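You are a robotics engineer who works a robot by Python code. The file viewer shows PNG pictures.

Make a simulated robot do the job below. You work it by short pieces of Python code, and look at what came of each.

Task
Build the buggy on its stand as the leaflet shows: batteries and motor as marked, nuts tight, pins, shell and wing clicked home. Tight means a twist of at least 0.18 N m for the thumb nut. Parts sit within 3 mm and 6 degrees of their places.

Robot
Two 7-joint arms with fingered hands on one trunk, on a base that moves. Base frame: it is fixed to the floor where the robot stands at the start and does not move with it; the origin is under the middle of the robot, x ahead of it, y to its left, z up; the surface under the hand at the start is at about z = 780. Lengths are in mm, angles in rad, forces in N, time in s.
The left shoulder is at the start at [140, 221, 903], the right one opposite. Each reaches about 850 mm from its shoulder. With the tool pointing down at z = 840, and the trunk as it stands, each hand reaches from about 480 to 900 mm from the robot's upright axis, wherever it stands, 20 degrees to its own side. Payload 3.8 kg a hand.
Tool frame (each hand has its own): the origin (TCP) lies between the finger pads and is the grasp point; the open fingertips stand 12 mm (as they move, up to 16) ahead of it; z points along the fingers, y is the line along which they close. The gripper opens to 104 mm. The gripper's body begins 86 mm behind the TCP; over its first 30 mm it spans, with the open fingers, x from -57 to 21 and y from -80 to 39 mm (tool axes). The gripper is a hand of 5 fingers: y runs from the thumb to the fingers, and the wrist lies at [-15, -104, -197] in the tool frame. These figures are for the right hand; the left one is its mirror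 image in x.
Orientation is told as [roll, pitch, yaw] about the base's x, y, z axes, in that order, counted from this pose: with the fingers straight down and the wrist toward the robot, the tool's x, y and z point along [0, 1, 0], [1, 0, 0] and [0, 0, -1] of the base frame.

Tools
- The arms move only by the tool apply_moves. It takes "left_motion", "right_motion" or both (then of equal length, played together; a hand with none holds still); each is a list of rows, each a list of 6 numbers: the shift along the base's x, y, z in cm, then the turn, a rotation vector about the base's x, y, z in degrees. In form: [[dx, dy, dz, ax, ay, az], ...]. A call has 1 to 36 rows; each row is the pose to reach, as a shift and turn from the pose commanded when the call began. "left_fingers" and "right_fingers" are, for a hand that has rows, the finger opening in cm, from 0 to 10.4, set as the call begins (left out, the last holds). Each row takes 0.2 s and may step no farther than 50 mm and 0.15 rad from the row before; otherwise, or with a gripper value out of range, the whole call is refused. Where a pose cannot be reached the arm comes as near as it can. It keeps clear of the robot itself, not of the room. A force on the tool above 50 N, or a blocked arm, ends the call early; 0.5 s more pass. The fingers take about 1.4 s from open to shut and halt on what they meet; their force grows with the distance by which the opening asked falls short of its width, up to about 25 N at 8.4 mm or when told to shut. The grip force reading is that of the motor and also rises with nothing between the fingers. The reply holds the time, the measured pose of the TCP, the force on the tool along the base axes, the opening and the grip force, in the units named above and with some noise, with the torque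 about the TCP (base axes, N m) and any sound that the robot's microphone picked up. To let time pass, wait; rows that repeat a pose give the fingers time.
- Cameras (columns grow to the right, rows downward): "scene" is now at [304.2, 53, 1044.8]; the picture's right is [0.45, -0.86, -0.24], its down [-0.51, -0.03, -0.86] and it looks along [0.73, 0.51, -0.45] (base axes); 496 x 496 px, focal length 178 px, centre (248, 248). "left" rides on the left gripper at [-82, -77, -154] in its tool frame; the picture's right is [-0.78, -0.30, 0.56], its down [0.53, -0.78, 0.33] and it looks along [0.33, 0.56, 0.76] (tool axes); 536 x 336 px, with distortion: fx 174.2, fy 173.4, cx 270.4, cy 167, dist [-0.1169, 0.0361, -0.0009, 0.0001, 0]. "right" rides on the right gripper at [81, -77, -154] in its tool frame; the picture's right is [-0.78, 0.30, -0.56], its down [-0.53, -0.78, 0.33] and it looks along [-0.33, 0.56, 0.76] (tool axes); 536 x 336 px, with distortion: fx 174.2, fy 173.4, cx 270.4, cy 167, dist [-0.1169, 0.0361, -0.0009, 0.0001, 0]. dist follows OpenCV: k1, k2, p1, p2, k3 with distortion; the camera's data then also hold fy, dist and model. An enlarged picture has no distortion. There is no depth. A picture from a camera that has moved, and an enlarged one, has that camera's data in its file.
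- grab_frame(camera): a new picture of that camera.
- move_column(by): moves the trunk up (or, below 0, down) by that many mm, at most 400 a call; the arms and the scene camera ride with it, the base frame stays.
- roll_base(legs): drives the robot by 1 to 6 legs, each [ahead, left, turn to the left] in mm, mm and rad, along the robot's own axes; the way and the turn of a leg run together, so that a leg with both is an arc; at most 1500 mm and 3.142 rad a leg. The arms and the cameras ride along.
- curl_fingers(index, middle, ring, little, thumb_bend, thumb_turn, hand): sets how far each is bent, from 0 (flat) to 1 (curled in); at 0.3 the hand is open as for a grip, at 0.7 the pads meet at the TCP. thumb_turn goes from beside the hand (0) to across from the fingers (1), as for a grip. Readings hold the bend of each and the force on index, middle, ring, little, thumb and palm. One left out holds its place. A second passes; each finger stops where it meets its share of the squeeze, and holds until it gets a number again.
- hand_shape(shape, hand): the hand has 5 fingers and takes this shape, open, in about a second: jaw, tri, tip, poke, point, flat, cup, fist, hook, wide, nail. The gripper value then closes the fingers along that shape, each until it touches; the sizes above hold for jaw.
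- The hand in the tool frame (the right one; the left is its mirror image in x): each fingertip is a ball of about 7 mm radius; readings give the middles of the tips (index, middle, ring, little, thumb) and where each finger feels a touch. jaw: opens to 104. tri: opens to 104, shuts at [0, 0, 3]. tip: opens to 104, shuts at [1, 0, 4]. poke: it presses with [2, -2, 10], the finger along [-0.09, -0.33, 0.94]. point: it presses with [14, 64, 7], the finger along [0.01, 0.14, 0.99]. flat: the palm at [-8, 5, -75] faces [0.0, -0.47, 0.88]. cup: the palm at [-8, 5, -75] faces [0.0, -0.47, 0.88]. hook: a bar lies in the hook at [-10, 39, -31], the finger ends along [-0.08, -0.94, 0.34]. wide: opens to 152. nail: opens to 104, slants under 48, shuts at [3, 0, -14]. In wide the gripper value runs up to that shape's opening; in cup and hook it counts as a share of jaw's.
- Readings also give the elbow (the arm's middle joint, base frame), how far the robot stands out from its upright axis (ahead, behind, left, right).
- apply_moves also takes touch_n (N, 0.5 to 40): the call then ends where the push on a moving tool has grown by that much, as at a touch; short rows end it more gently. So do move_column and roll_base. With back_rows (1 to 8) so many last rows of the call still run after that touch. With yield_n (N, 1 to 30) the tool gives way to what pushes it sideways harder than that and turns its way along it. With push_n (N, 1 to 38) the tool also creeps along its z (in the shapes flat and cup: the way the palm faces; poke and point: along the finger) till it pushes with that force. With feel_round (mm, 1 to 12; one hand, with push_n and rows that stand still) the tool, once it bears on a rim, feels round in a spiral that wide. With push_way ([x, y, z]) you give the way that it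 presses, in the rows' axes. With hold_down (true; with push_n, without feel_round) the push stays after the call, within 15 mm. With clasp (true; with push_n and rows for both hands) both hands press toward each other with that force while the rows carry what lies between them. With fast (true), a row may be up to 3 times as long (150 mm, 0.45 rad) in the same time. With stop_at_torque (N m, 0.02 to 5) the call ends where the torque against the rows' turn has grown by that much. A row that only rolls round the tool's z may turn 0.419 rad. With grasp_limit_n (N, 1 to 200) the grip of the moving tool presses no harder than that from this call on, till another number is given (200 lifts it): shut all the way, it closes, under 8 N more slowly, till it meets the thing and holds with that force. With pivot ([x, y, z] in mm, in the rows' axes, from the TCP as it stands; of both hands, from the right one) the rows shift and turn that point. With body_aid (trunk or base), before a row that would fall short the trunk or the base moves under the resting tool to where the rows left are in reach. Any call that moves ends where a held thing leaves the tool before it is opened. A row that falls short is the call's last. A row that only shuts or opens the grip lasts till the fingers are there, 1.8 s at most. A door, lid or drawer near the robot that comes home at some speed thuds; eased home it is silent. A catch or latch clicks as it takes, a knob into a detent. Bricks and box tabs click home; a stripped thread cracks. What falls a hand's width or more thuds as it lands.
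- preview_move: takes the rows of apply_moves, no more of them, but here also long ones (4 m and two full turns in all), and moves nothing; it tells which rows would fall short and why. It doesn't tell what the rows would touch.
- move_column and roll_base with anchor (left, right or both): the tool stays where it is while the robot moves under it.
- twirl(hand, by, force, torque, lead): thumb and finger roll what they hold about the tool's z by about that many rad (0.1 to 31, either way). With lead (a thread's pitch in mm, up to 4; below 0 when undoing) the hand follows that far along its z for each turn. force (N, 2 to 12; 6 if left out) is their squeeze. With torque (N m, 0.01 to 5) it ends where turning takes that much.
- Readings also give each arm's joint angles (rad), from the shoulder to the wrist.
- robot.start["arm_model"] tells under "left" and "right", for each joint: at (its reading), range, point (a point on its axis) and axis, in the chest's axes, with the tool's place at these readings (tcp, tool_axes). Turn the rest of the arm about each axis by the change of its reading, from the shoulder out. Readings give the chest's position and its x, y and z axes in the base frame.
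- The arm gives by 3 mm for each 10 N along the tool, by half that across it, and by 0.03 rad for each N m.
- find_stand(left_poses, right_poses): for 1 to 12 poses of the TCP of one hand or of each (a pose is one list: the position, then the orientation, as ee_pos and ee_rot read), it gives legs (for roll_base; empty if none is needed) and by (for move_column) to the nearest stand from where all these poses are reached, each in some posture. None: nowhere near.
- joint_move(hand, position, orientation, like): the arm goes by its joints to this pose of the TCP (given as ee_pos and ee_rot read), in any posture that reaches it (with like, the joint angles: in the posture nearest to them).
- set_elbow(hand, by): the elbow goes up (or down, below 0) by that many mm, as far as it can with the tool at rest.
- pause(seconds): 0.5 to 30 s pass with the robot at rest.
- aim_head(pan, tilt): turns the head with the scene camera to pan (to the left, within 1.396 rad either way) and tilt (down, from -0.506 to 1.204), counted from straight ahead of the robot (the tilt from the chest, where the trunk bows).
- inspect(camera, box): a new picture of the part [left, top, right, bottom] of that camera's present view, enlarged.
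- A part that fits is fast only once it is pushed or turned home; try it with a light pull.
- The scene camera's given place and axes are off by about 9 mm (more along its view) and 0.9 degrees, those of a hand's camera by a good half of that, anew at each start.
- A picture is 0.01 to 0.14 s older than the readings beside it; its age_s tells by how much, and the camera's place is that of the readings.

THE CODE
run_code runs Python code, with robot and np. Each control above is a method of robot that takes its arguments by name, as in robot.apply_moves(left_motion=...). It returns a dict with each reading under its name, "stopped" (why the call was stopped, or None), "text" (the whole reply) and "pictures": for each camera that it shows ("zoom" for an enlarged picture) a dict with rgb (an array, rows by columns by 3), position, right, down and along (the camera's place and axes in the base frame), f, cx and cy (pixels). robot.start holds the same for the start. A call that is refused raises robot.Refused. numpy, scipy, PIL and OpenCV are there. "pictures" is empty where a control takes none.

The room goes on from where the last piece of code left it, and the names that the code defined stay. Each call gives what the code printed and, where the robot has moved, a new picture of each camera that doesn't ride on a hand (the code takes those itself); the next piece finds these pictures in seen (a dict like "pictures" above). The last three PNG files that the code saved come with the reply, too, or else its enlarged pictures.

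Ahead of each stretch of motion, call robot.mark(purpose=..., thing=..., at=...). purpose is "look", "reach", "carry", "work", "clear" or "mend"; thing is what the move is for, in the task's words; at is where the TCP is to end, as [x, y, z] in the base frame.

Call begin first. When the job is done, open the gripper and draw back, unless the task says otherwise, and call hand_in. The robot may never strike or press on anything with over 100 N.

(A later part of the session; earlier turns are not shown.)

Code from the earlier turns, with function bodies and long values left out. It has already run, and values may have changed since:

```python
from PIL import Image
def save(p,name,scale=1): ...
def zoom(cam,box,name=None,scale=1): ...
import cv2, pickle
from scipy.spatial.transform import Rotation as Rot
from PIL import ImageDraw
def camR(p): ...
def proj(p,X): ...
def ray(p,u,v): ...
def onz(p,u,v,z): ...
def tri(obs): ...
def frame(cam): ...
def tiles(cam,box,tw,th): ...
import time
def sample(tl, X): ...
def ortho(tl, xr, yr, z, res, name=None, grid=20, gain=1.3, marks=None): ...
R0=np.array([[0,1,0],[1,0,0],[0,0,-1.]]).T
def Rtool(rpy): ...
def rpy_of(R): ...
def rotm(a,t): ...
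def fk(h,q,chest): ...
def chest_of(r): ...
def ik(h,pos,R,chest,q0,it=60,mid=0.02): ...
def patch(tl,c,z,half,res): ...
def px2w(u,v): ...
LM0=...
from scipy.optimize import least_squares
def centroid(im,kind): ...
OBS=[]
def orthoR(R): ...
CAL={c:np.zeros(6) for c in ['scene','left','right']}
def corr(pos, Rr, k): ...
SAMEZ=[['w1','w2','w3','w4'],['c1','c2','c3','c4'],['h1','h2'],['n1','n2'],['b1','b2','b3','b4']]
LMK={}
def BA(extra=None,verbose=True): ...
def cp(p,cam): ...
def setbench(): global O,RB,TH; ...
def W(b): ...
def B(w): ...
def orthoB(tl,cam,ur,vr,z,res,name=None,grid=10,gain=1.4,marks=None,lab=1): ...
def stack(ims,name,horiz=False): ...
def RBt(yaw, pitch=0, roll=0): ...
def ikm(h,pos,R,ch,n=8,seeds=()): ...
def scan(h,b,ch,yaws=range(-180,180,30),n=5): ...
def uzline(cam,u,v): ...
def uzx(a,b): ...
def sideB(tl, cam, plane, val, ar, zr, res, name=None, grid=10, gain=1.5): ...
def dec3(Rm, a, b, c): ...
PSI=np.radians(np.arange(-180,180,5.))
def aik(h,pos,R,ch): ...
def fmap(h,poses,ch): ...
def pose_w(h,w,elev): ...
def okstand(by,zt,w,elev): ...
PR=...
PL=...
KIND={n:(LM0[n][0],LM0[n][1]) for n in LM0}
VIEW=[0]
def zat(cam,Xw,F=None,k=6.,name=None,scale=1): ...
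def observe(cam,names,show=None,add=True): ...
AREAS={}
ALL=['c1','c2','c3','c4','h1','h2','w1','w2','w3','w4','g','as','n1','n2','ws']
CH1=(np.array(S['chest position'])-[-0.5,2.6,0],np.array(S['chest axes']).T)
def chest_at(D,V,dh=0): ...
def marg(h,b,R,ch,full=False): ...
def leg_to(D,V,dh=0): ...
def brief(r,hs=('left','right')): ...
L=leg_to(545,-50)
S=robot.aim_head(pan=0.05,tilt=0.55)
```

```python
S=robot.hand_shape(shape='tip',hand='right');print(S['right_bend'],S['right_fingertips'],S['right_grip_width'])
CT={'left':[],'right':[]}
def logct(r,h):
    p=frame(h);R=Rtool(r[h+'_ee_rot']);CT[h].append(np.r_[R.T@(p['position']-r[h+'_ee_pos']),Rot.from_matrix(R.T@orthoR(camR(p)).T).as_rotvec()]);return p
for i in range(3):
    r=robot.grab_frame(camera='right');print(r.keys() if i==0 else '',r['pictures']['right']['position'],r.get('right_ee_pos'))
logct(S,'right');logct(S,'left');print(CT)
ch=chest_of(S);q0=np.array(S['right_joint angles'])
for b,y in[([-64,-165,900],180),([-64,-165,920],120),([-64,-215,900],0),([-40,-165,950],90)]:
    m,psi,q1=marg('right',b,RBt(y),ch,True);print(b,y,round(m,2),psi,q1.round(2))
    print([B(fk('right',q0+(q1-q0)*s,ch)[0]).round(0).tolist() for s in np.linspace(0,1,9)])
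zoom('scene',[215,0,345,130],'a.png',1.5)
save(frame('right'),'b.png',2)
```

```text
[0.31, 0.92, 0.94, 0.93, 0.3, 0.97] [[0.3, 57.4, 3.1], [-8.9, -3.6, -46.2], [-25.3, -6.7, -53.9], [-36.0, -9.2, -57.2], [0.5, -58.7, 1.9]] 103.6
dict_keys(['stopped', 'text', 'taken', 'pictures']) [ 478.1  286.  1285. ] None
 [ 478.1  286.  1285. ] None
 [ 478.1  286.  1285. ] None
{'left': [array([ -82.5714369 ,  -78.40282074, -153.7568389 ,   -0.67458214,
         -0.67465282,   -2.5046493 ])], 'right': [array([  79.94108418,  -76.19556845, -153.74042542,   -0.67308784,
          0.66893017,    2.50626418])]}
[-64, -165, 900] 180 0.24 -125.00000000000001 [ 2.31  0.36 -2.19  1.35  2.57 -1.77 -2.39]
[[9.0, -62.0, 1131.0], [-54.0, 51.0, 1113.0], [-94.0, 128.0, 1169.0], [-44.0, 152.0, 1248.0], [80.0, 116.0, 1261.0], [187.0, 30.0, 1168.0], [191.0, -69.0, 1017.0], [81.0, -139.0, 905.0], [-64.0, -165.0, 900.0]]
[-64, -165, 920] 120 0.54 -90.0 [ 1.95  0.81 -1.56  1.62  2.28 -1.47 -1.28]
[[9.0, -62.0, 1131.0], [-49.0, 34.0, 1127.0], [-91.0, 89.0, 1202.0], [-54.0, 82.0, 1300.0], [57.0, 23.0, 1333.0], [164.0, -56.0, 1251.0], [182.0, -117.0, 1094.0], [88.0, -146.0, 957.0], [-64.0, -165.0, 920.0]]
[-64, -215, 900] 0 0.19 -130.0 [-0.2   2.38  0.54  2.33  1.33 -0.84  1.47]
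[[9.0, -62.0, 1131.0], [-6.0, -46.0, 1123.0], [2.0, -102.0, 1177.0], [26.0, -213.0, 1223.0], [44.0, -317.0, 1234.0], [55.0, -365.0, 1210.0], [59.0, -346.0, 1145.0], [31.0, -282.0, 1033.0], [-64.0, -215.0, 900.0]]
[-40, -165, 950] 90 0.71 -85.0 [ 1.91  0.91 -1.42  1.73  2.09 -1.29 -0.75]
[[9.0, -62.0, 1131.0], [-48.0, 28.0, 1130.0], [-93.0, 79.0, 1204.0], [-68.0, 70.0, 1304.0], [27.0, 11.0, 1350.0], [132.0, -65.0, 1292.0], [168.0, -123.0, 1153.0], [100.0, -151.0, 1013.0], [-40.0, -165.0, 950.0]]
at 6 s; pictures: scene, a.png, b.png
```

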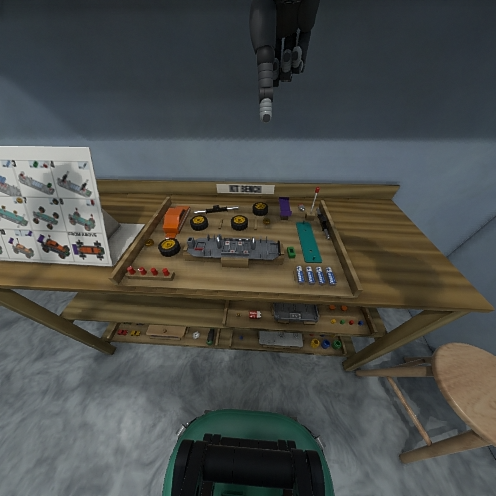

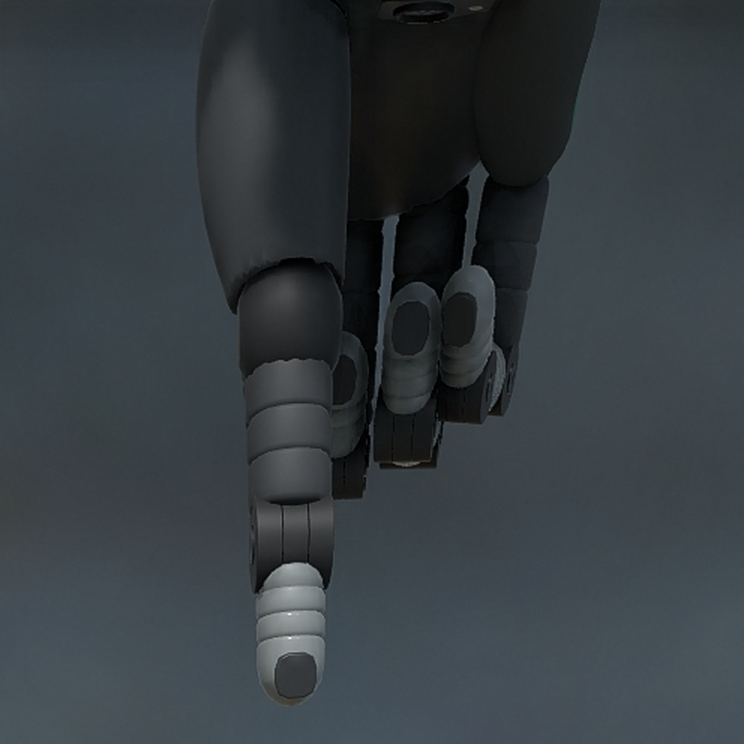

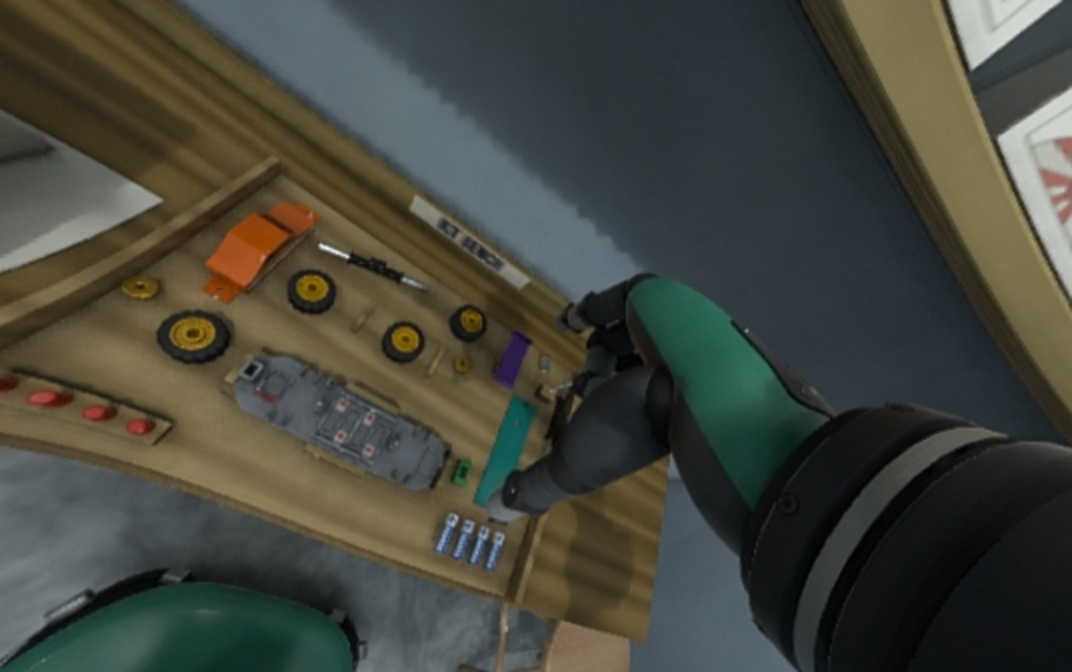

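```python
def setbench():
    global O,TH,RB
    L=LMK;O=np.mean([L[k] for k in['c1','c2','c3','c4']],0)-[0,0,825.5]
    d=(L['c1']-L['c3'])+(L['c2']-L['c4']);TH=np.arctan2(-d[0],d[1]);RB=Rot.from_euler('z',TH).as_matrix()
setbench()
CAMT={'left':np.array([-81.6,-77,-154.]),'right':np.array([81.,-77,-154.])}
CAMR={'right':Rot.from_rotvec([-0.6740,0.6720,2.5055]).as_matrix(),'left':Rot.from_rotvec([-0.6740,-0.6720,-2.5055]).as_matrix()}
def toolpose(h,p=None):
    p=p or frame(h);R=orthoR(camR(p)).T@CAMR[h].T;return np.array(p['position'])-R@CAMT[h],R
YAW={'left':0.,'right':0.}
def here(h):
    t,R=toolpose(h);e=Rot.from_matrix(RB.T@R@R0.T).as_euler('xyz',degrees=True)
    e[2]+=360*np.round((YAW[h]-e[2])/360);return np.r_[B(t),e]
def Rb(p): return RB@Rot.from_euler('xyz',p[3:6],degrees=True).as_matrix()@R0
def traj(p0,wps,v=36,w=7.0,blend=1.6,n=None):
    P=np.array([p0]+[np.array(x,float) for x in wps]);T=[0]
    for a,b in zip(P[:-1],P[1:]):
        ang=np.degrees(np.linalg.norm(Rot.from_matrix(Rb(b)@Rb(a).T).as_rotvec()));ang=max(ang,np.abs(b[3:]-a[3:]).max())
        T.append(T[-1]+max(np.linalg.norm(b[:3]-a[:3])/v,ang/w,0.8 if len(wps)>1 else 0.05))
    tot=T[-1]+blend;n=n or int(np.ceil(tot));ts=np.arange(1,n+1)*tot/n;out=[]
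    for t in ts:
        s=np.clip(t-np.linspace(0,blend,21),0,T[-1]);out.append([np.interp(s,T,P[:,k]).mean() for k in range(6)])
    return np.array(out)
def rows_of(p0,tr):
    Ra=Rb(p0);return [[float(x) for x in np.r_[(W(p[:3])-W(p0[:3]))/10,np.degrees(Rot.from_matrix(Rb(p)@Ra.T).as_rotvec())]] for p in tr]
def plan(moves,v=36,w=7.0,blend=1.6,hold=0):
    P0={h:here(h) for h in moves};n=max(len(traj(P0[h],moves[h],v,w,blend)) for h in moves)
    out={}
    for h in moves:
        r=rows_of(P0[h],traj(P0[h],moves[h],v,w,blend,n));out[h+'_motion']=r+[r[-1]]*hold
    return out
def pv(moves,**k):
    r=robot.preview_move(**plan(moves,**k));t=[l for l in r['text'].split('\n') if 'fingertips' not in l];print(t);return not any('would fall short' in l for l in t)
def go(moves,fingers=None,v=36,w=7.0,blend=1.6,hold=0,check=True,quiet=False,**kw):
    global S
    m=plan(moves,v,w,blend,hold)
    if check:
        t=robot.preview_move(**m)['text']
        if 'would fall short' in t: print('NOT MOVED:',[l for l in t.split('\n') if 'fingertips' not in l]);raise RuntimeError('short')
    for h,f in (fingers or {}).items(): m[h+'_fingers']=f/10
    S=robot.apply_moves(**m,**kw)
    for h in moves: YAW[h]=moves[h][-1][5]
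    if not quiet: brief(S,list(moves))
    for h in moves:
        logct(S,h)
        if not quiet: print('  at',here(h).round(1).tolist())
    return S
def mark(purpose,thing,b): robot.mark(purpose=purpose,thing=thing,at=[float(x) for x in W(b[:3])])
print(here('left').round(1),here('right').round(1))
print(robot.preview_move(right_motion=[[0,0,-1,0,0,0]])['text'])
pv({'right':[[-50,-200,990,0,0,0]],'left':[[-20,200,1000,0,0,-20]]})
```

```text
[-1.1130e+02  3.4910e+02  1.1797e+03 -1.0000e-01 -1.0000e-01  1.0000e-01] [ 1.050e+01 -6.250e+01  1.133e+03  1.000e-01  1.000e-01  1.000e-01]
every row is in reach
right fingertips at the last pose, as now bent (base frame): [[624.0, 234.0, 1117.0], [565.0, 213.0, 1166.0], [565.0, 197.0, 1174.0], [565.0, 186.0, 1177.0], [509.0, 212.0, 1118.0]]
['every row is in reach']
at 6 s; pictures: scene
```

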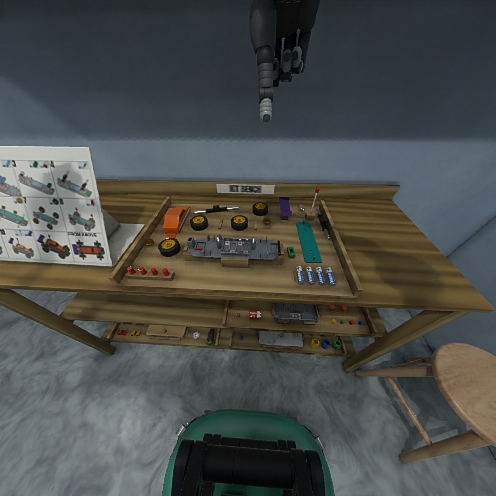

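```python
np.set_printoptions(suppress=True,linewidth=200)
mark('reach','batteries',[-64,-165,900])
go({'right':[[-50,-200,990,0,0,0]],'left':[[-20,220,1010,0,0,-15]]})
stack([observe('left',ALL),observe('right',ALL)],'a.png')
BA(verbose=1);setbench();print(O,np.degrees(TH))
ch=chest_of(S);q0=np.array(S['right_joint angles']);p0=here('right')[:3]
best=[]
for y in(60,90,120,150,180):
  for z in(920,960):
    b=np.array([-64,-165,z]);r=aik('right',W(b),RBt(y),ch)
    for i in np.where(r[1][3]>0.12)[0]:
        q1=r[0][3][i];P=np.array([B(fk('right',q0+(q1-q0)*s,ch)[0]) for s in np.linspace(0,1,15)])
        d=(b-p0);tt=np.clip((P-p0)@d/(d@d),0,1);dev=np.linalg.norm(P-p0-tt[:,None]*d,axis=1).max()
        best.append((round(dev),y,z,round(np.degrees(PSI[i])),round(r[1][3][i],2),P.min(0).round(0).tolist(),P.max(0).round(0).tolist(),q1.round(2).tolist()))
for y in(60,90,120,150,180): print(sorted([b for b in best if b[1]==y])[0])
```

```text
t 9.3 stopped=None
 right B[-51.8, -195.7, 990.1] rpy[0.1, 0.0, 0.1] F[-1.0, -0.2, 0.6] T[-0.01, 0.03, 0.04] w104.0 g0.1 ff[0.0, 0.0, 0.0, 0.0, 0.0, 0.1] q[1.92, 0.98, -1.26, 2.18, -1.9, 1.62, -1.99]
 left B[-20.4, 222.5, 1010.0] rpy[0.2, 0.1, -15.2] F[-0.4, 0.4, -0.9] T[0.02, -0.0, -0.02] w103.7 g0.1 ff[0.1, 0.1, 0.1, 0.1, 0.1, 0.1] q[0.04, 2.07, 0.45, 1.98, 1.87, -0.94, 0.38]
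 left joints allow a turn about the tool's z of: [2.269, -2.094] | right joints allow a turn about the tool's z of: [5.061, -0.698]
  at [-51.9, -198.8, 989.7, 0.0, 0.1, 0.0]
  at [-21.5, 221.0, 1009.2, 0.3, 0.1, -15.1]
rms 0.08 bad []
scene [ 7.7  4.4 -1.7] [ 0.11 -0.24 -0.47] sd [1.5 1.3 1.1] [0.09 0.1  0.07]
left [-6.6 -2.1  0.9] [0.36 0.03 0.33] sd [1.1 1.7 1.2] [0.09 0.09 0.09]
right [-1.8 -1.6 -6.2] [ 0.12 -0.09 -0.31] sd [1.7 1.2 1.2] [0.1  0.09 0.1 ]
[546.15974229 281.12603929  -2.80926292] 10.72483357916028
(273, 60, 920, -105, np.float64(0.43), [-178.0, -198.0, 920.0], [49.0, 4.0, 1175.0], [2.44, 1.03, -2.09, 2.08, 1.93, -0.81, -0.13])
(283, 90, 920, -105, np.float64(0.52), [-169.0, -198.0, 920.0], [100.0, 2.0, 1202.0], [2.34, 0.93, -2.02, 1.86, 2.34, -1.01, -0.89])
(293, 120, 920, -120, np.float64(0.14), [-165.0, -198.0, 903.0], [137.0, 24.0, 1183.0], [2.45, 0.67, -2.25, 1.63, 2.72, -1.25, -1.57])
(304, 150, 920, -125, np.float64(0.12), [-153.0, -198.0, 893.0], [161.0, 40.0, 1179.0], [2.39, 0.48, -2.25, 1.43, 2.74, -1.56, -2.01])
(317, 180, 920, -135, np.float64(0.15), [-151.0, -198.0, 889.0], [164.0, 64.0, 1161.0], [2.43, 0.28, -2.34, 1.34, 2.71, -1.75, -2.47])
at 9 s; pictures: scene, a.png
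```

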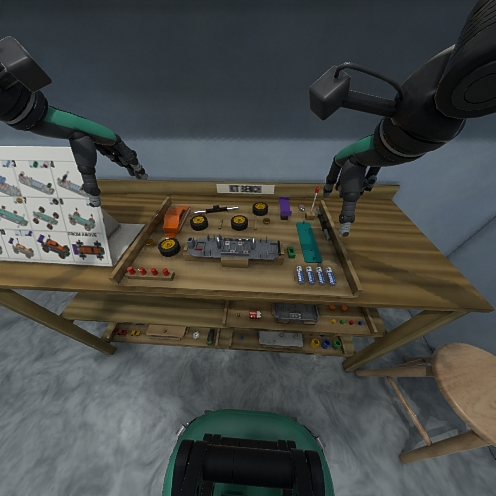

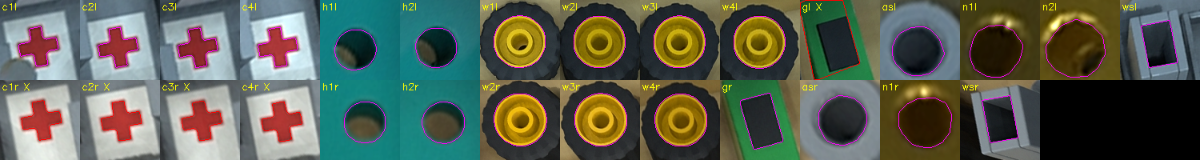

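```python
_cen=centroid
def centroid(im,kind):
    if kind!='red': return _cen(im,kind)
    f=im.astype(float);t=(f[...,0]-(f[...,1]+f[...,2])/2);lo=np.percentile(t,40);hi=np.percentile(t,95)
    o=np.zeros_like(im);o[...,1]=100;o[t>(lo+hi)/2]=(255,0,0);return _cen(o,'red')
AREAS.update(c1=23,c2=23,c3=23,c4=23,n1=29,n2=29)
def pvlong(moves):
    P0={h:here(h) for h in moves};out={}
    for h in moves: out[h+'_motion']=rows_of(P0[h],traj(P0[h],moves[h],v=120,w=22,blend=0.5))
    print(len(out[h+'_motion']),[l for l in robot.preview_move(**out)['text'].split('\n') if 'fingertips' not in l])
pvlong({'right':[[-64,-165,870,0,0,-180],[-64,-165,803,0,0,-180],[-64,-165,870,0,0,-180],[-30,-165,900,0,0,-60],[0,9,890,0,0,0],[0,9,838,0,0,0]]})
pvlong({'right':[[-64,-190,870,0,0,-180],[-64,-190,803,0,0,-180],[-64,-190,870,0,0,-180],[0,-27,890,0,0,0],[0,-27,838,0,0,0]]})
pvlong({'right':[[-64,-240,870,0,0,0],[-64,-240,803,0,0,0],[-64,-240,870,0,0,0],[10,-154,870,0,0,0],[10,-154,803,0,0,0],[235,-215,930,0,0,12],[235,-215,803,0,0,12]]})
def marg(h,b,R,ch,full=False,br=None):
    r=aik(h,W(b),R,ch);br=br or ([1,3] if h=='left' else [0,2])
    if r is None: return (-1,0,None) if full else -1
    M=r[1][br];k,i=np.unravel_index(M.argmax(),M.shape)
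    return (M[k,i],np.degrees(PSI[i]),r[0][br][k,i]) if full else M[k,i]
for b in([-64,-165,870],[-64,-240,870],[0,-165,870]): print(b,['%.2f'%marg('right',b,RBt(y),ch) for y in range(0,-181,-30)])
stack([observe('right',['c1','c2','c3','c4'])],'c.png')
def shot(cam,ur,vr,z,res,name=None,grid=10,gain=1.4,marks=None):
    F=frame(cam);Fc=cp(F,cam);Wd,H=(496,496) if cam=='scene' else (536,336)
    uv=proj(Fc,W([[u,v,z] for u in np.linspace(*ur,4) for v in np.linspace(*vr,4)]));lo=np.clip(uv.min(0)-2,0,[Wd-8,H-8]);hi=np.clip(uv.max(0)+2,8,[Wd,H])
    tw,th=int(Wd/6),int(H/6);nx=max(1,int(np.ceil((hi[0]-lo[0]-8)/(tw-8))));ny=max(1,int(np.ceil((hi[1]-lo[1]-8)/(th-8))))
    while nx*ny>16: tw=int(tw*1.3);th=int(th*1.3);nx=max(1,int(np.ceil((hi[0]-lo[0]-8)/(tw-8))));ny=max(1,int(np.ceil((hi[1]-lo[1]-8)/(th-8))))
    tl=[]
    for y in (np.linspace(lo[1],hi[1]-th,ny) if ny>1 else [(lo[1]+hi[1]-th)/2]):
        for x in (np.linspace(lo[0],hi[0]-tw,nx) if nx>1 else [(lo[0]+hi[0]-tw)/2]):
            x0=int(np.clip(x,0,Wd-tw));y0=int(np.clip(y,0,H-th));tl.append(zoom(cam,[x0,y0,x0+tw,y0+th]))
    LAST[cam]=tl
    return orthoB(tl,cam,ur,vr,z,res,name,grid,gain,marks)
LAST={}
stack([shot(c,[-105,-25],[-260,-140],802,5) for c in('right','scene')],'a.png',True)
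for n in LMK: print(n,B(LMK[n]).round(1),end='; ')
```

```text
20 ['every row is in reach']
20 ['every row is in reach']
9 ['every row is in reach']
[-64, -165, 870] ['0.22', '0.32', '0.40', '0.32', '0.26', '0.25', '0.30']
[-64, -240, 870] ['0.17', '0.22', '0.37', '0.29', '0.25', '0.22', '0.27']
[0, -165, 870] ['0.46', '0.52', '0.42', '0.30', '0.21', '0.13', '0.16']
as [ 28.6  50.  842.9]; b1 [ -48.7 -167.8  806.1]; b2 [ -48.7 -193.3  806.1]; b3 [ -48.6 -218.7  806.1]; b4 [ -48.7 -244.2  806.1]; c1 [ 17.   27.1 825.5]; c2 [-17.    9.  825.5]; c3 [ 17.   -9.  825.5]; c4 [-17.  -27.1 825.5]; g [  11.1 -155.9  808.4]; h1 [ 117.3 -213.   796.9]; h2 [  23.4 -215.1  796.9]; n1 [154.2 -86.8 804.8]; n2 [ 29.2 272.7 804.8]; w1 [  8.5 199.4 819.1]; w2 [126.6 140.6 819.1]; w3 [133.5   4.9 819.1]; w4 [219.3 -64.3 819.1]; ws [ -2.  124.  851.1];
at 9 s; pictures: scene, c.png, a.png
```

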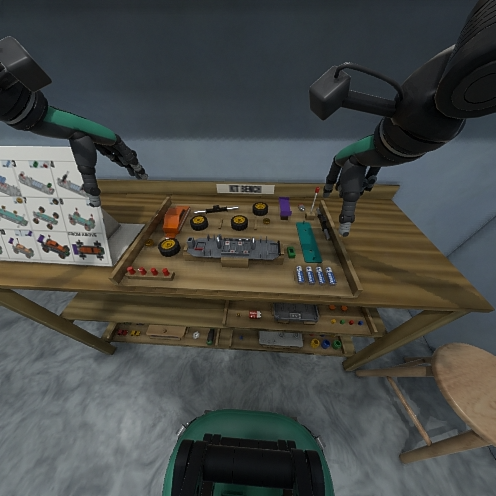

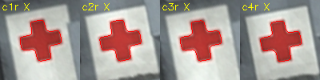

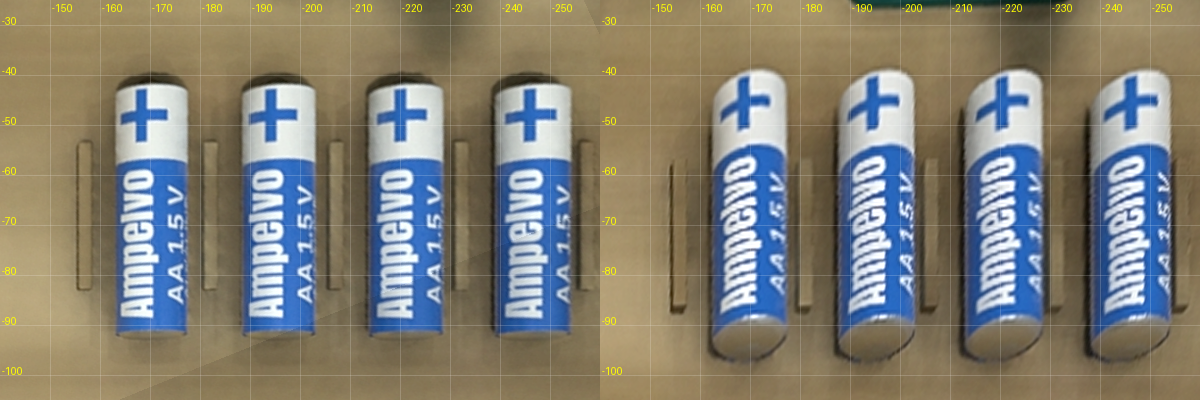

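```python
AREAS.update(c1=21,c2=21,c3=21,c4=21)
mark('reach','battery',[-67,-169,808])
go({'right':[[-55,-175,900,0,0,-150],[-67,-169.3,850,0,0,-180]]},fingers={'right':64},w=7.5)
print(S['right_fingertips'])
stack([observe('right',ALL)],'a.png')
BA(verbose=1);setbench();print(O,np.degrees(TH));print(here('right').round(1))
save(frame('right'),'b.png',2)
```

```text
t 14.8 stopped=None
 right B[-65.6, -169.0, 850.1] rpy[-0.1, -0.3, -179.9] F[-0.0, -0.6, 0.3] T[0.02, -0.01, 0.0] w65.6 g0.0 ff[0.1, 0.0, 0.1, 0.0, 0.0, 0.0] q[2.18, 0.38, -2.16, 1.36, -0.67, 1.7, 0.76]
 right joints allow a turn about the tool's z of: [1.92, -4.014]
  at [-65.5, -168.3, 850.3, 0.0, -0.3, -180.0]
[[0.2, 38.9, 4.5], [-8.9, -3.7, -47.1], [-25.1, -6.8, -55.3], [-36.3, -8.0, -60.4], [-0.2, -40.0, 3.0]]
rms 0.09 bad []
scene [ 8.   4.4 -1.5] [ 0.13 -0.25 -0.45] sd [0.8 1.  0.8] [0.09 0.1  0.07]
left [-6.5 -2.4  0.9] [0.36 0.03 0.35] sd [0.9 0.8 1. ] [0.09 0.08 0.09]
right [-1.4 -1.2 -5.8] [ 0.16 -0.15 -0.29] sd [0.8 0.6 1. ] [0.09 0.09 0.09]
[546.20897881 280.95119793  -2.52972604] 10.702907001039698
[ -65.4 -168.2  850.     0.    -0.3 -180. ]
at 15 s; pictures: scene, a.png, b.png
```

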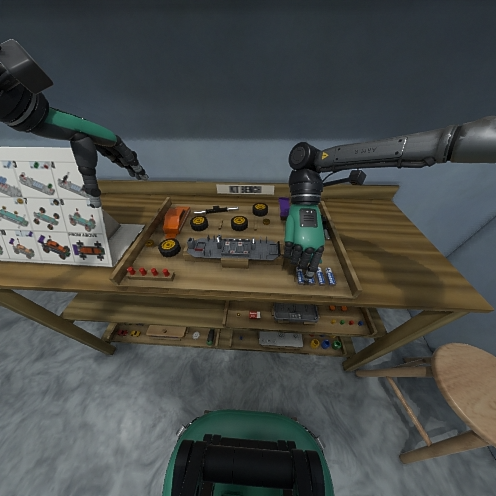

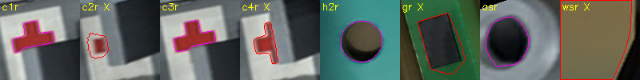

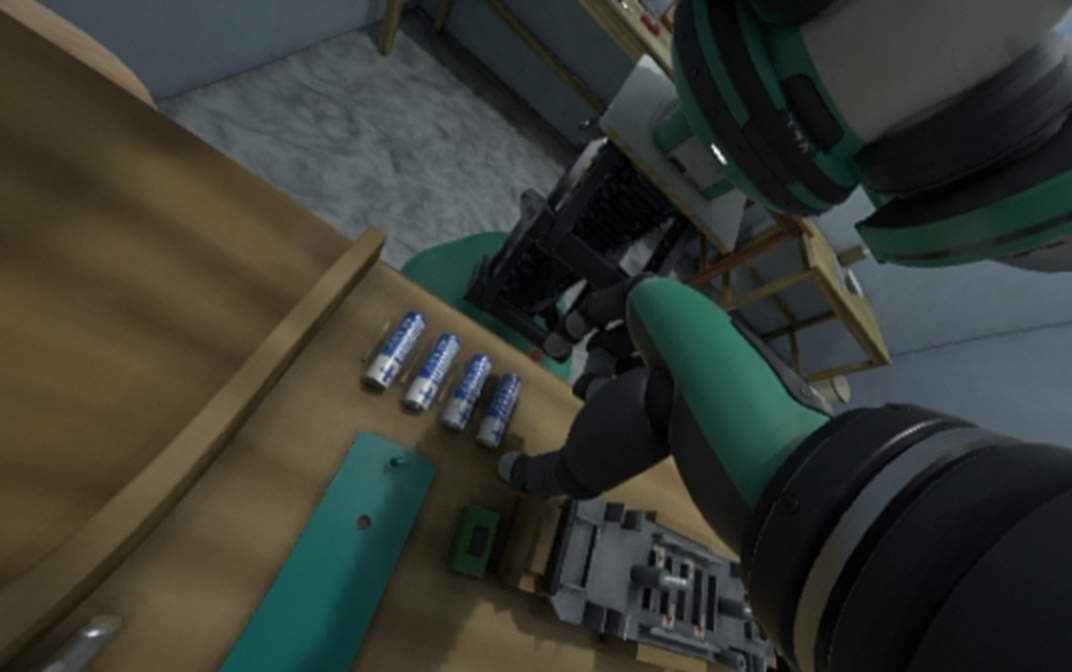

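```python
OBS[:]=[o for o in OBS if not(o[2]==VIEW[0] and o[0][0]=='c')]
_cen2=centroid
def centroid(im,kind):
    yx,mm=_cen2(im,kind)
    if yx is None: return yx,mm
    M=np.float32([[-1,0,2*yx[1]],[0,-1,2*yx[0]]]);m2=cv2.warpAffine(mm,M,mm.shape[::-1])
    if (mm&m2).sum()/max((mm|m2).sum(),1)<(0.85 if kind=='red' else 0.88): return None,mm
    return yx,mm
BA(verbose=1);setbench();print(here('right').round(1))
def draw3(p,cam,pts=(),balls=(),segs=(),scale=2,gain=1.5,name=None):
    pc=cp(p,cam);im=(255*np.clip(p['rgb']/255*gain,0,1)**0.85).astype(np.uint8)
    I=Image.fromarray(im);I=I.resize((int(I.width*scale),int(I.height*scale)),Image.LANCZOS);d=ImageDraw.Draw(I,'RGBA')
    for X in pts:
        u,v=proj(pc,X)[0]*scale;d.line([u-5,v,u+5,v],fill=(255,0,255));d.line([u,v-5,u,v+5],fill=(255,0,255))
    for X,r in balls:
        a=X-pc['position'];a/=np.linalg.norm(a);e1=np.cross(a,[0,0,1.]);e1/=np.linalg.norm(e1);e2=np.cross(a,e1);t=np.linspace(0,2*np.pi,40)[:,None]
        d.line([tuple(q) for q in proj(pc,X+r*(np.cos(t)*e1+np.sin(t)*e2))*scale],fill=(0,255,0,200))
    for sg in segs: d.line([tuple(q) for q in proj(pc,np.array(sg))*scale],fill=(255,255,0,200))
    if name:I.save(name)
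    return I
def tips(h):
    t,R=toolpose(h);return [t+R@np.array(S[h+'_fingertips'][i]) for i in(0,4)]
def circ(c,ax,r):
    ax=np.array(ax,float);ax/=np.linalg.norm(ax);e1=np.cross(ax,[0.1,0.2,1.] if abs(ax[2])<.9 else [1.,0,0]);e1/=np.linalg.norm(e1);e2=np.cross(ax,e1);t=np.linspace(0,2*np.pi,40)[:,None]
    return W(np.array(c)+r*(np.cos(t)*e1+np.sin(t)*e2))
def batt(c,d=(1,0,0)):
    c=np.array(c,float);d=np.array(d,float);return [circ(c+d*24.6,d,7.2),circ(c-d*24.6,d,7.2)]
tp=tips('right');segs=sum([batt([-67.3,v,799.5]) for v in(-169.3,-194.8,-220.3,-245.8)],[])
a=draw3(zat('right',W([-67,-175,820]),k=3.2),'right',balls=[(x,7) for x in tp],segs=segs,scale=1.8)
b=draw3(zat('scene',W([-67,-195,820]),k=6),'scene',balls=[(x,7) for x in tp],segs=segs,scale=1.2)
a.save('a.png');b.save('b.png')
```

```text
rms 0.08 bad []
scene [ 7.9  4.4 -1.7] [ 0.12 -0.24 -0.45] sd [0.8 1.  0.8] [0.09 0.1  0.07]
left [-6.5 -2.3  0.7] [0.37 0.03 0.35] sd [0.9 0.8 1. ] [0.09 0.08 0.09]
right [-1.6 -1.2 -6.1] [ 0.14 -0.11 -0.28] sd [0.8 0.6 1. ] [0.09 0.09 0.09]
[ -65.3 -168.2  850.     0.    -0.3 -180. ]
at 15 s; pictures: a.png, b.png
```

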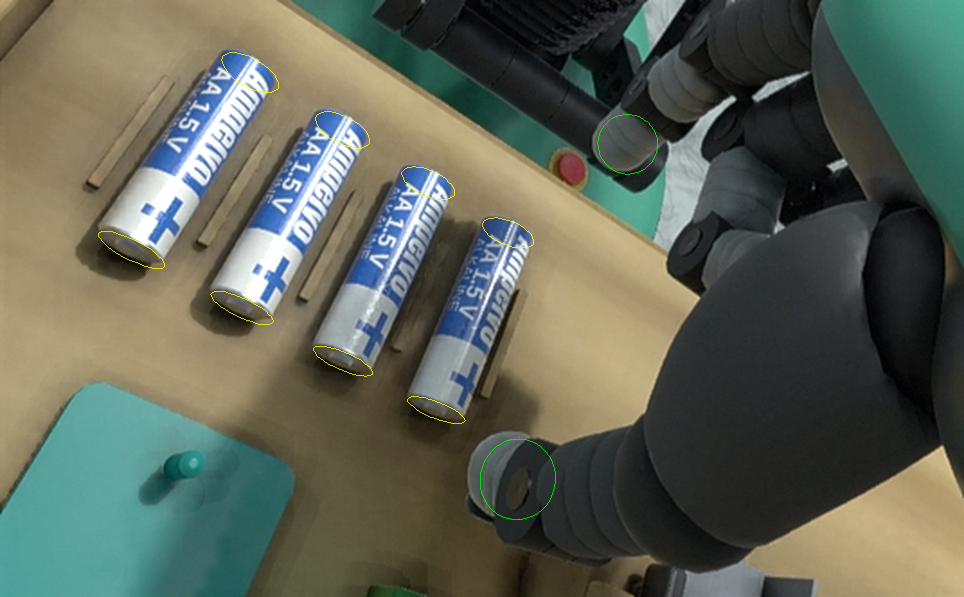

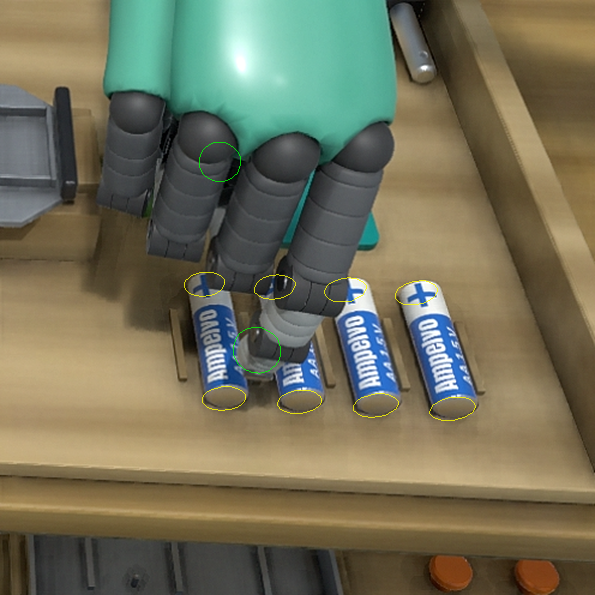

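```python
def grip(h,w,limit=None,n=1,**kw):
    global S
    if limit: kw['grasp_limit_n']=limit
    S=robot.apply_moves(**{h+'_motion':[[0]*6]*n,h+'_fingers':w/10},**kw);brief(S,[h]);print('  tips',S[h+'_fingertips'][0],S[h+'_fingertips'][4],'at',here(h).round(1).tolist());return S
go({'right':[[-67.4,-169.3,806.5,0,0,-180]]},v=16)
tp=tips('right')
draw3(zat('right',W([-67,-172,805]),k=4),'right',balls=[(x,7) for x in tp],segs=batt([-67.3,-169.3,799.5]),scale=1.8,name='a.png')
draw3(zat('scene',W([-67,-175,810]),k=8),'scene',balls=[(x,7) for x in tp],segs=batt([-67.3,-169.3,799.5]),scale=1.2,name='b.png');
```

```text
t 16.1 stopped=None
 right B[-68.0, -170.4, 806.1] rpy[-0.3, 0.0, -179.9] F[0.7, 0.4, 2.3] T[0.0, 0.06, 0.0] w65.7 g0.0 ff[2.2, 0.1, 0.0, 0.0, 0.0, 0.0] q[2.12, 0.38, -2.18, 1.38, -0.72, 1.63, 0.74]
 right_touch: [[3.6, 42.9, 12.2], -, -, -, -] | right joints allow a turn about the tool's z of: [1.92, -3.84]
  at [-67.1, -171.7, 805.2, -0.1, 0.1, -180.0]
at 16 s; pictures: scene, a.png, b.png
```

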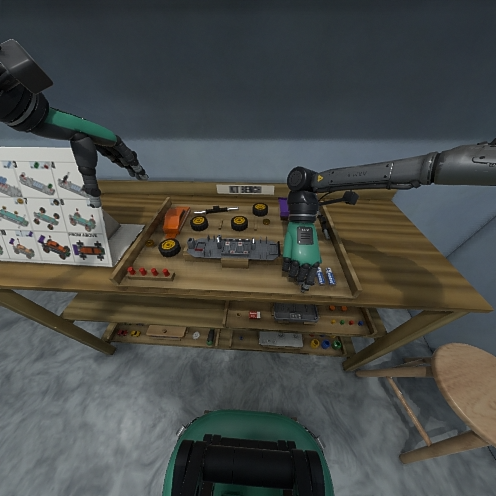

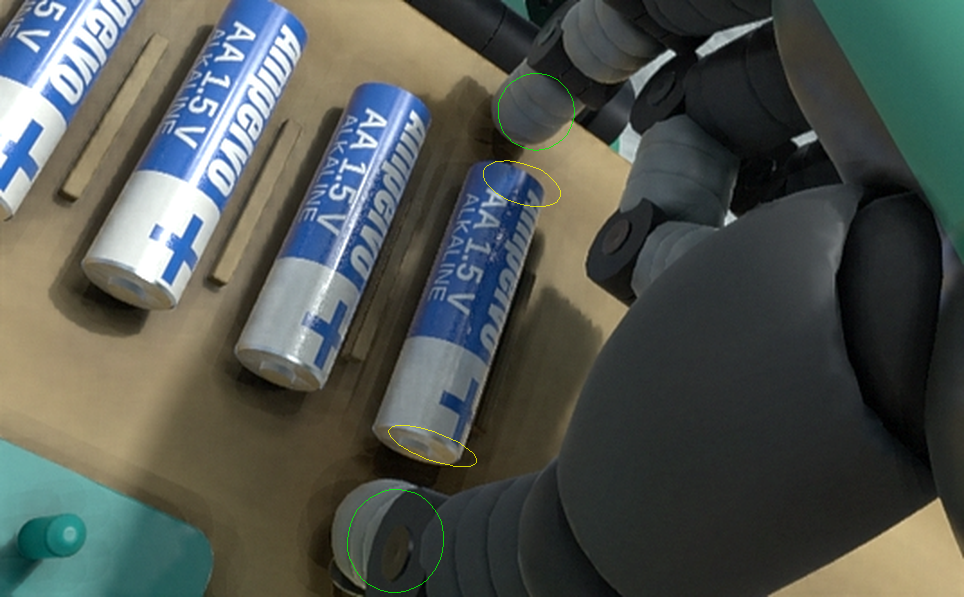

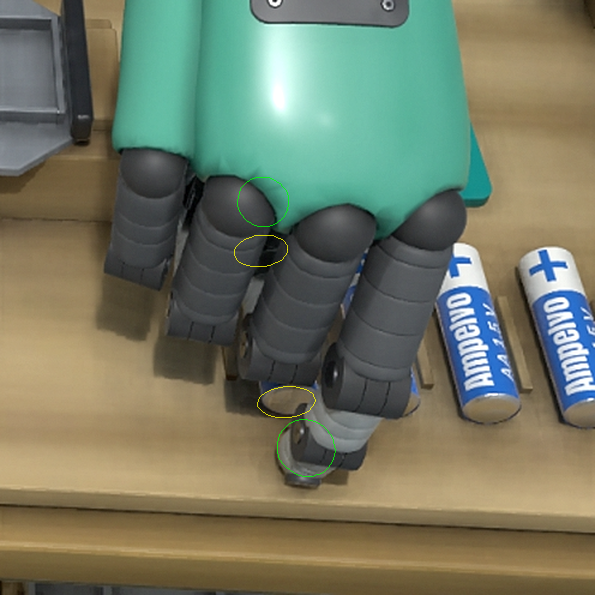

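```python
Vw=BA(verbose=0)
for k,v in Vw.items(): print(k,v[:3].round(1),np.degrees(v[3:]/500).round(2))
print(np.array(CT['right'])[:,:3].round(1),np.array(CT['left'])[:,:3].round(1))
p=frame('right');print(p['position'],p['age_s'],here('right').round(2))
ch=chest_of(S);t,R,_,_=fk('right',S['right_joint angles'],ch);print(B(t).round(1),S['chest position'],S['robot x, y, heading'])
segs=sum([batt([-67.3,v,799.5]) for v in(-169.3,-194.8,-220.3,-245.8)],[])+[circ(B(LMK['h2']),[0,0,1],3.5)]
draw3(zat('right',W([-40,-205,800]),k=2.3),'right',balls=[(x,7) for x in tips('right')],segs=segs,scale=2,name='a.png');
```

```text
('left', 0) [ 0.   0.  -0.3] [0.03 0.04 0.02]
('left', 1) [0.1 0.1 0.2] [-0.1  -0.03  0.  ]
('left', 3) [-0.1  0.1 -0. ] [0.   0.   0.01]
('left', 6) [-0.1 -0.3  0.1] [ 0.05 -0.01 -0.03]
('right', 0) [-0.  -0.1 -0.2] [ 0.   -0.05  0.03]
('right', 5) [0.1 0.2 0.1] [-0.06  0.07 -0.  ]
('right', 7) [-0.1 -0.1  0.1] [ 0.05 -0.   -0.03]
('right', 9) [-0.  0.  0.] [ 0.01 -0.01 -0.  ]
('scene', 0) [-0.  0.  0.] [-0.01 -0.   -0.01]
('scene', 2) [-0.  -0.  -0.1] [-0.    0.    0.03]
('scene', 4) [ 0.  -0.   0.1] [ 0.01  0.   -0.03]
[[  79.9  -76.2 -153.7]
 [  78.2  -76.7 -153.6]
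 [  80.1  -77.  -154.3]
 [  82.   -77.7 -153.5]] [[ -82.6  -78.4 -153.8]
 [ -83.5  -77.6 -153.2]]
[602.7  34.2 956.6] 0.027 [ -67.1  -171.72  805.24   -0.09    0.05 -179.99]
[ -69.1 -171.1  807.6] [61.3, 133.4, 1067.5] [20.5, 127.9, 0.187]
at 16 s; pictures: a.png
```

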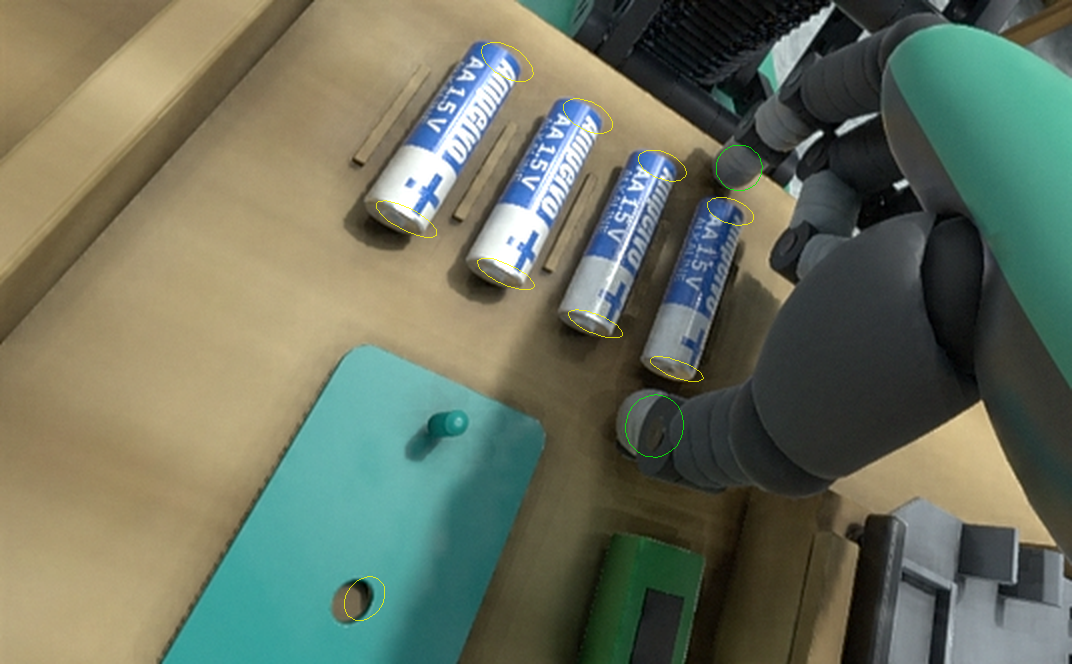

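```python
def cmdpose(h):
    key=h+' fingertips at the last pose, as now bent (base frame)'
    lo=np.full((5,3),-1e9);hi=np.full((5,3),1e9)
    for d in np.arange(8)/8:
        r=robot.preview_move(**{h+'_motion':[[d/10,d/10,d/10,0,0,0]]});t=np.array(r[key])-d
        lo=np.maximum(lo,t-.5);hi=np.minimum(hi,t+.5)
    P=(lo+hi)/2;Q=np.array(S[h+'_fingertips'],float)
    U,_,V=np.linalg.svd((P-P.mean(0)).T@(Q-Q.mean(0)));R=U@np.diag([1,1,np.linalg.det(U@V)])@V;t=P.mean(0)-R@Q.mean(0)
    return t,R,np.abs(Q@R.T+t-P).max(),(hi-lo).min()
for h in('right','left'):
    t0=time.time();t,R,e,w=cmdpose(h);print(h,B(t).round(2),Rot.from_matrix(RB.T@R@R0.T).as_euler('xyz',degrees=True).round(2),round(e,2),w,time.time()-t0)
```

```text
right [ -68.33 -169.46  806.41] [ -0.35  -0.09 179.88] 0.45 0.125 0.5946438312530518
left [ -19.55  221.   1010.23] [ -0.15  -0.29 -14.93] 0.55 0.125 0.5839841365814209
at 16 s; pictures: scene
```

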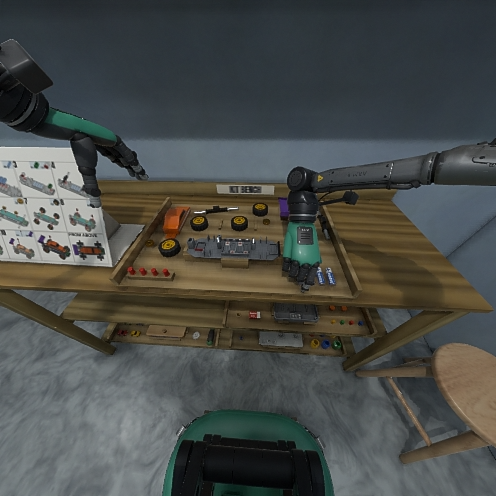

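```python
CMD={}
def cmdpos(h,R):
    key=h+' fingertips at the last pose, as now bent (base frame)'
    lo=np.full((5,3),-1e9);hi=np.full((5,3),1e9)
    for d in np.arange(5)/5:
        r=robot.preview_move(**{h+'_motion':[[d/10,d/10,d/10,0,0,0]]});t=np.array(r[key])-d
        lo=np.maximum(lo,t-.5);hi=np.minimum(hi,t+.5)
    return ((lo+hi)/2-np.array(S[h+'_fingertips'],float)@R.T).mean(0)
def rawframe(cam): return robot.grab_frame(camera=cam)['pictures'][cam]
def slerp(Ra,Rb_,s): return Rot.from_rotvec(s*Rot.from_matrix(Rb_@Ra.T).as_rotvec()).as_matrix()@Ra
def sync(h,pred=None,wt=0.25):
    Rm=slerp(orthoR(camR(rawframe(h))).T@CAMR[h].T,Rtool(S[h+'_ee_rot']),0.5)
    if pred is None or np.linalg.norm(Rot.from_matrix(Rm@pred[1].T).as_rotvec())>0.02: R=Rm
    else: R=slerp(pred[1],Rm,wt if np.linalg.norm(S[h+'_torque'])<0.08 else 0)
    t=cmdpos(h,R)
    if pred is not None and np.linalg.norm(t-pred[0])<1.0: t=0.6*pred[0]+0.4*t
    CMD[h]=(t,R)
def toolpose(h,p=None): return CMD[h]
CAMT={'left':np.array([-82.,-77,-154.]),'right':np.array([81.,-77,-154.])}
SCN=[]
def scn_update(reset=False):
    p=rawframe('scene')
    if reset or (SCN and np.linalg.norm(p['position']-np.mean([s[0] for s in SCN],0))>5): SCN.clear()
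    if not SCN or np.any(SCN[-1][0]!=p['position']): SCN.append((np.array(p['position']),orthoR(camR(p))))
def fix(p,cam):
    q=dict(p)
    if cam=='scene': pos=np.mean([s[0] for s in SCN],0);R=orthoR(np.mean([s[1] for s in SCN],0))
    else:
        t,Rt=CMD[cam];pos=t+Rt@CAMT[cam];R=(Rt@CAMR[cam]).T
        if np.linalg.norm(pos-p['position'])>4.5: pos=np.array(p['position']);R=orthoR(camR(p))
    q['raw']=np.array(p['position']);q['position']=pos;q['right'],q['down'],q['along']=R;return q
def frame(cam): return fix(rawframe(cam),cam)
def zoom(cam,box,name=None,scale=1):
    p=fix(robot.inspect(camera=cam,box=list(box))['pictures']['zoom'],cam)
    if name: save(p,name,scale)
    return p
def run(m,quiet=False,**kw):
    global S
    S=robot.apply_moves(**m,**kw);hs=[h for h in('left','right') if h+'_motion' in m]
    for h in hs:
        r=np.array(m[h+'_motion'][-1]);t,R=CMD[h]
        sync(h,(t+r[:3]*10,Rot.from_rotvec(np.radians(r[3:])).as_matrix()@R))
    scn_update()
    if not quiet:
        brief(S,hs)
        for h in hs: print('  cmd',h,here(h).round(1).tolist(),'tips',S[h+'_fingertips'][0],S[h+'_fingertips'][4])
    return S
def go(moves,fingers=None,v=36,w=7.0,blend=1.6,hold=0,check=True,quiet=False,**kw):
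    m=plan(moves,v,w,blend,hold)
    if check:
        t=robot.preview_move(**m)['text']
        if 'would fall short' in t: print('NOT MOVED:',[l for l in t.split('\n') if 'fingertips' not in l]);raise RuntimeError('short')
    for h,f in (fingers or {}).items(): m[h+'_fingers']=f/10
    for h in moves: YAW[h]=moves[h][-1][5]
    return run(m,quiet,**kw)
def grip(h,w,limit=None,n=1,d=(0,0,0),**kw):
    if limit: kw['grasp_limit_n']=limit
    return run({h+'_motion':[[float(x) for x in RB@np.array(d)/10]+[0,0,0]]*n,h+'_fingers':w/10},**kw)
def brief(r,hs=('left','right')):
    s='t %.1f stopped=%s'%(r['t'],r['stopped'])
    for h in hs:
        s+='\n %s B%s F%s T%s w%.1f g%.1f ff%s q%s'%(h,B(r[h+'_ee_pos']).round(1).tolist(),(np.array(r[h+'_ft_force'])@RB).round(1).tolist(),(np.array(r[h+'_torque'])@RB).round(2).tolist(),r[h+'_grip_width'],r[h+'_grip_force'],[r[h+'_finger forces'][i] for i in range(5)],np.round(r[h+'_joint angles'],1).tolist())
    known=('left_','right_','t:','trunk travel','robot x','stands out','chest ','head pan','left joints allow','right joints allow')
    ex=[l for l in r['text'].split('\n') if not l.startswith(known) or 'mean' in l or 'touch' in l]
    if ex: s+='\n '+' | '.join(ex)
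    print(s)
import inspect as _i
VSIG={}
def BA(extra=None,verbose=True):
    names=sorted({o[0] for o in OBS if sum(q[0]==o[0] for q in OBS)>1});cams=['scene','left','right']
    obs=[o for o in OBS if o[0] in names];views=sorted({(o[1],o[2]) for o in obs});nv=len(views)
    x0=np.r_[np.concatenate([CAL[c]*[1,1,1,500,500,500] for c in cams]),np.zeros(6*nv),np.ravel([LMK[n] for n in names])]
    ci=np.array([cams.index(o[1]) for o in obs]);vi=np.array([views.index((o[1],o[2])) for o in obs]);li=np.array([names.index(o[0]) for o in obs])
    POS=np.array([o[3] for o in obs]);RR=np.array([o[4] for o in obs]);D=np.array([o[5] for o in obs]);SG=np.array([o[6] for o in obs])*0.6
    e1=np.cross(D,[0,1,0.01]);e1/=np.linalg.norm(e1,axis=1)[:,None];e2=np.cross(D,e1)
    VS=np.array([[1,1,1,.7,.7,.7] if v[1]<=9 else [.4,.4,.4,.6,.6,.6] for v in views])
    def f(x,raw=False):
        K=x[:18].reshape(3,6);V=x[18:18+6*nv].reshape(-1,6);L=x[18+6*nv:].reshape(-1,3);k=K[ci]+V[vi]
        c=Rot.from_rotvec(k[:,3:]/500).inv().apply(np.einsum('nij,nj->ni',RR,L[li]-POS)-k[:,:3])
        r=np.stack([(c*e1).sum(1),(c*e2).sum(1)],1)
        if raw:return r
        out=[(r/SG[:,None]).ravel(),K[0]/[5,5,8,5,5,5],K[1]/[3,3,4,3,3,3],K[2]/[3,3,4,3,3,3],(V/VS).ravel()]
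        for g in SAMEZ:
            z=np.array([L[names.index(n),2] for n in g if n in names])
            if len(z)>1: out.append((z-z.mean())/0.15)
        if extra: out.append(np.array(extra({n:L[i] for i,n in enumerate(names)},K)))
        return np.concatenate(out)
    s=least_squares(f,x0,loss='soft_l1',f_scale=2);K=s.x[:18].reshape(3,6);L=s.x[18+6*nv:].reshape(-1,3)
    for i,c in enumerate(cams): CAL[c]=K[i]/[1,1,1,500,500,500]
    for i,n in enumerate(names): LMK[n]=L[i]
    r=f(s.x,True);sd=np.sqrt(np.diag(np.linalg.inv(s.jac.T@s.jac)));Vw={v:s.x[18+6*i:24+6*i] for i,v in enumerate(views)}
    if verbose:
        print('rms',np.sqrt((r**2).mean()).round(2),'bad',[(o[0],o[1],o[2],np.linalg.norm(e).round(1)) for o,e in zip(obs,r) if np.linalg.norm(e)>2*o[6]])
        for i,c in enumerate(cams): print(c,K[i,:3].round(1),np.degrees(K[i,3:]/500).round(2),'sd',sd[6*i:6*i+3].round(1),np.degrees(sd[6*i+3:6*i+6]/500).round(2))
        for v in sorted(views,key=lambda v:v[1])[-3:]: print(' view',v,Vw[v][:3].round(1),np.degrees(Vw[v][3:]/500).round(2))
    return Vw
for h in('left','right'): sync(h)
scn_update();print(here('right').round(2),here('left').round(2))
grip('right',40,limit=8,d=(0.6,0,1.2))
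draw3(zat('right',W([-67,-172,805]),k=4),'right',balls=[(x,7) for x in tips('right')],segs=batt([-67.3,-169.3,799.5]),scale=1.8,name='a.png');
```

```text
[ -68.25 -169.52  806.43   -0.19    0.03 -179.95] [ -19.58  221.2  1010.41    0.31    0.12  -15.16]
t 16.8 stopped=None
 right B[-68.0, -168.6, 807.6] F[-0.2, -0.3, 1.6] T[-0.01, 0.03, -0.02] w51.0 g8.2 ff[2.0, 0.0, 0.1, 0.0, 0.7] q[2.1, 0.4, -2.2, 1.4, -0.7, 1.6, 0.7]
 right_touch: [[2.3, 31.5, 10.3], -, -, -, [1.9, -28.9, 7.0]]
  cmd right [-67.7, -169.5, 807.6, -0.2, 0.0, -179.9] tips [0.0, 31.7, 4.1] [0.1, -32.0, 3.0]
at 17 s; pictures: scene, a.png
```

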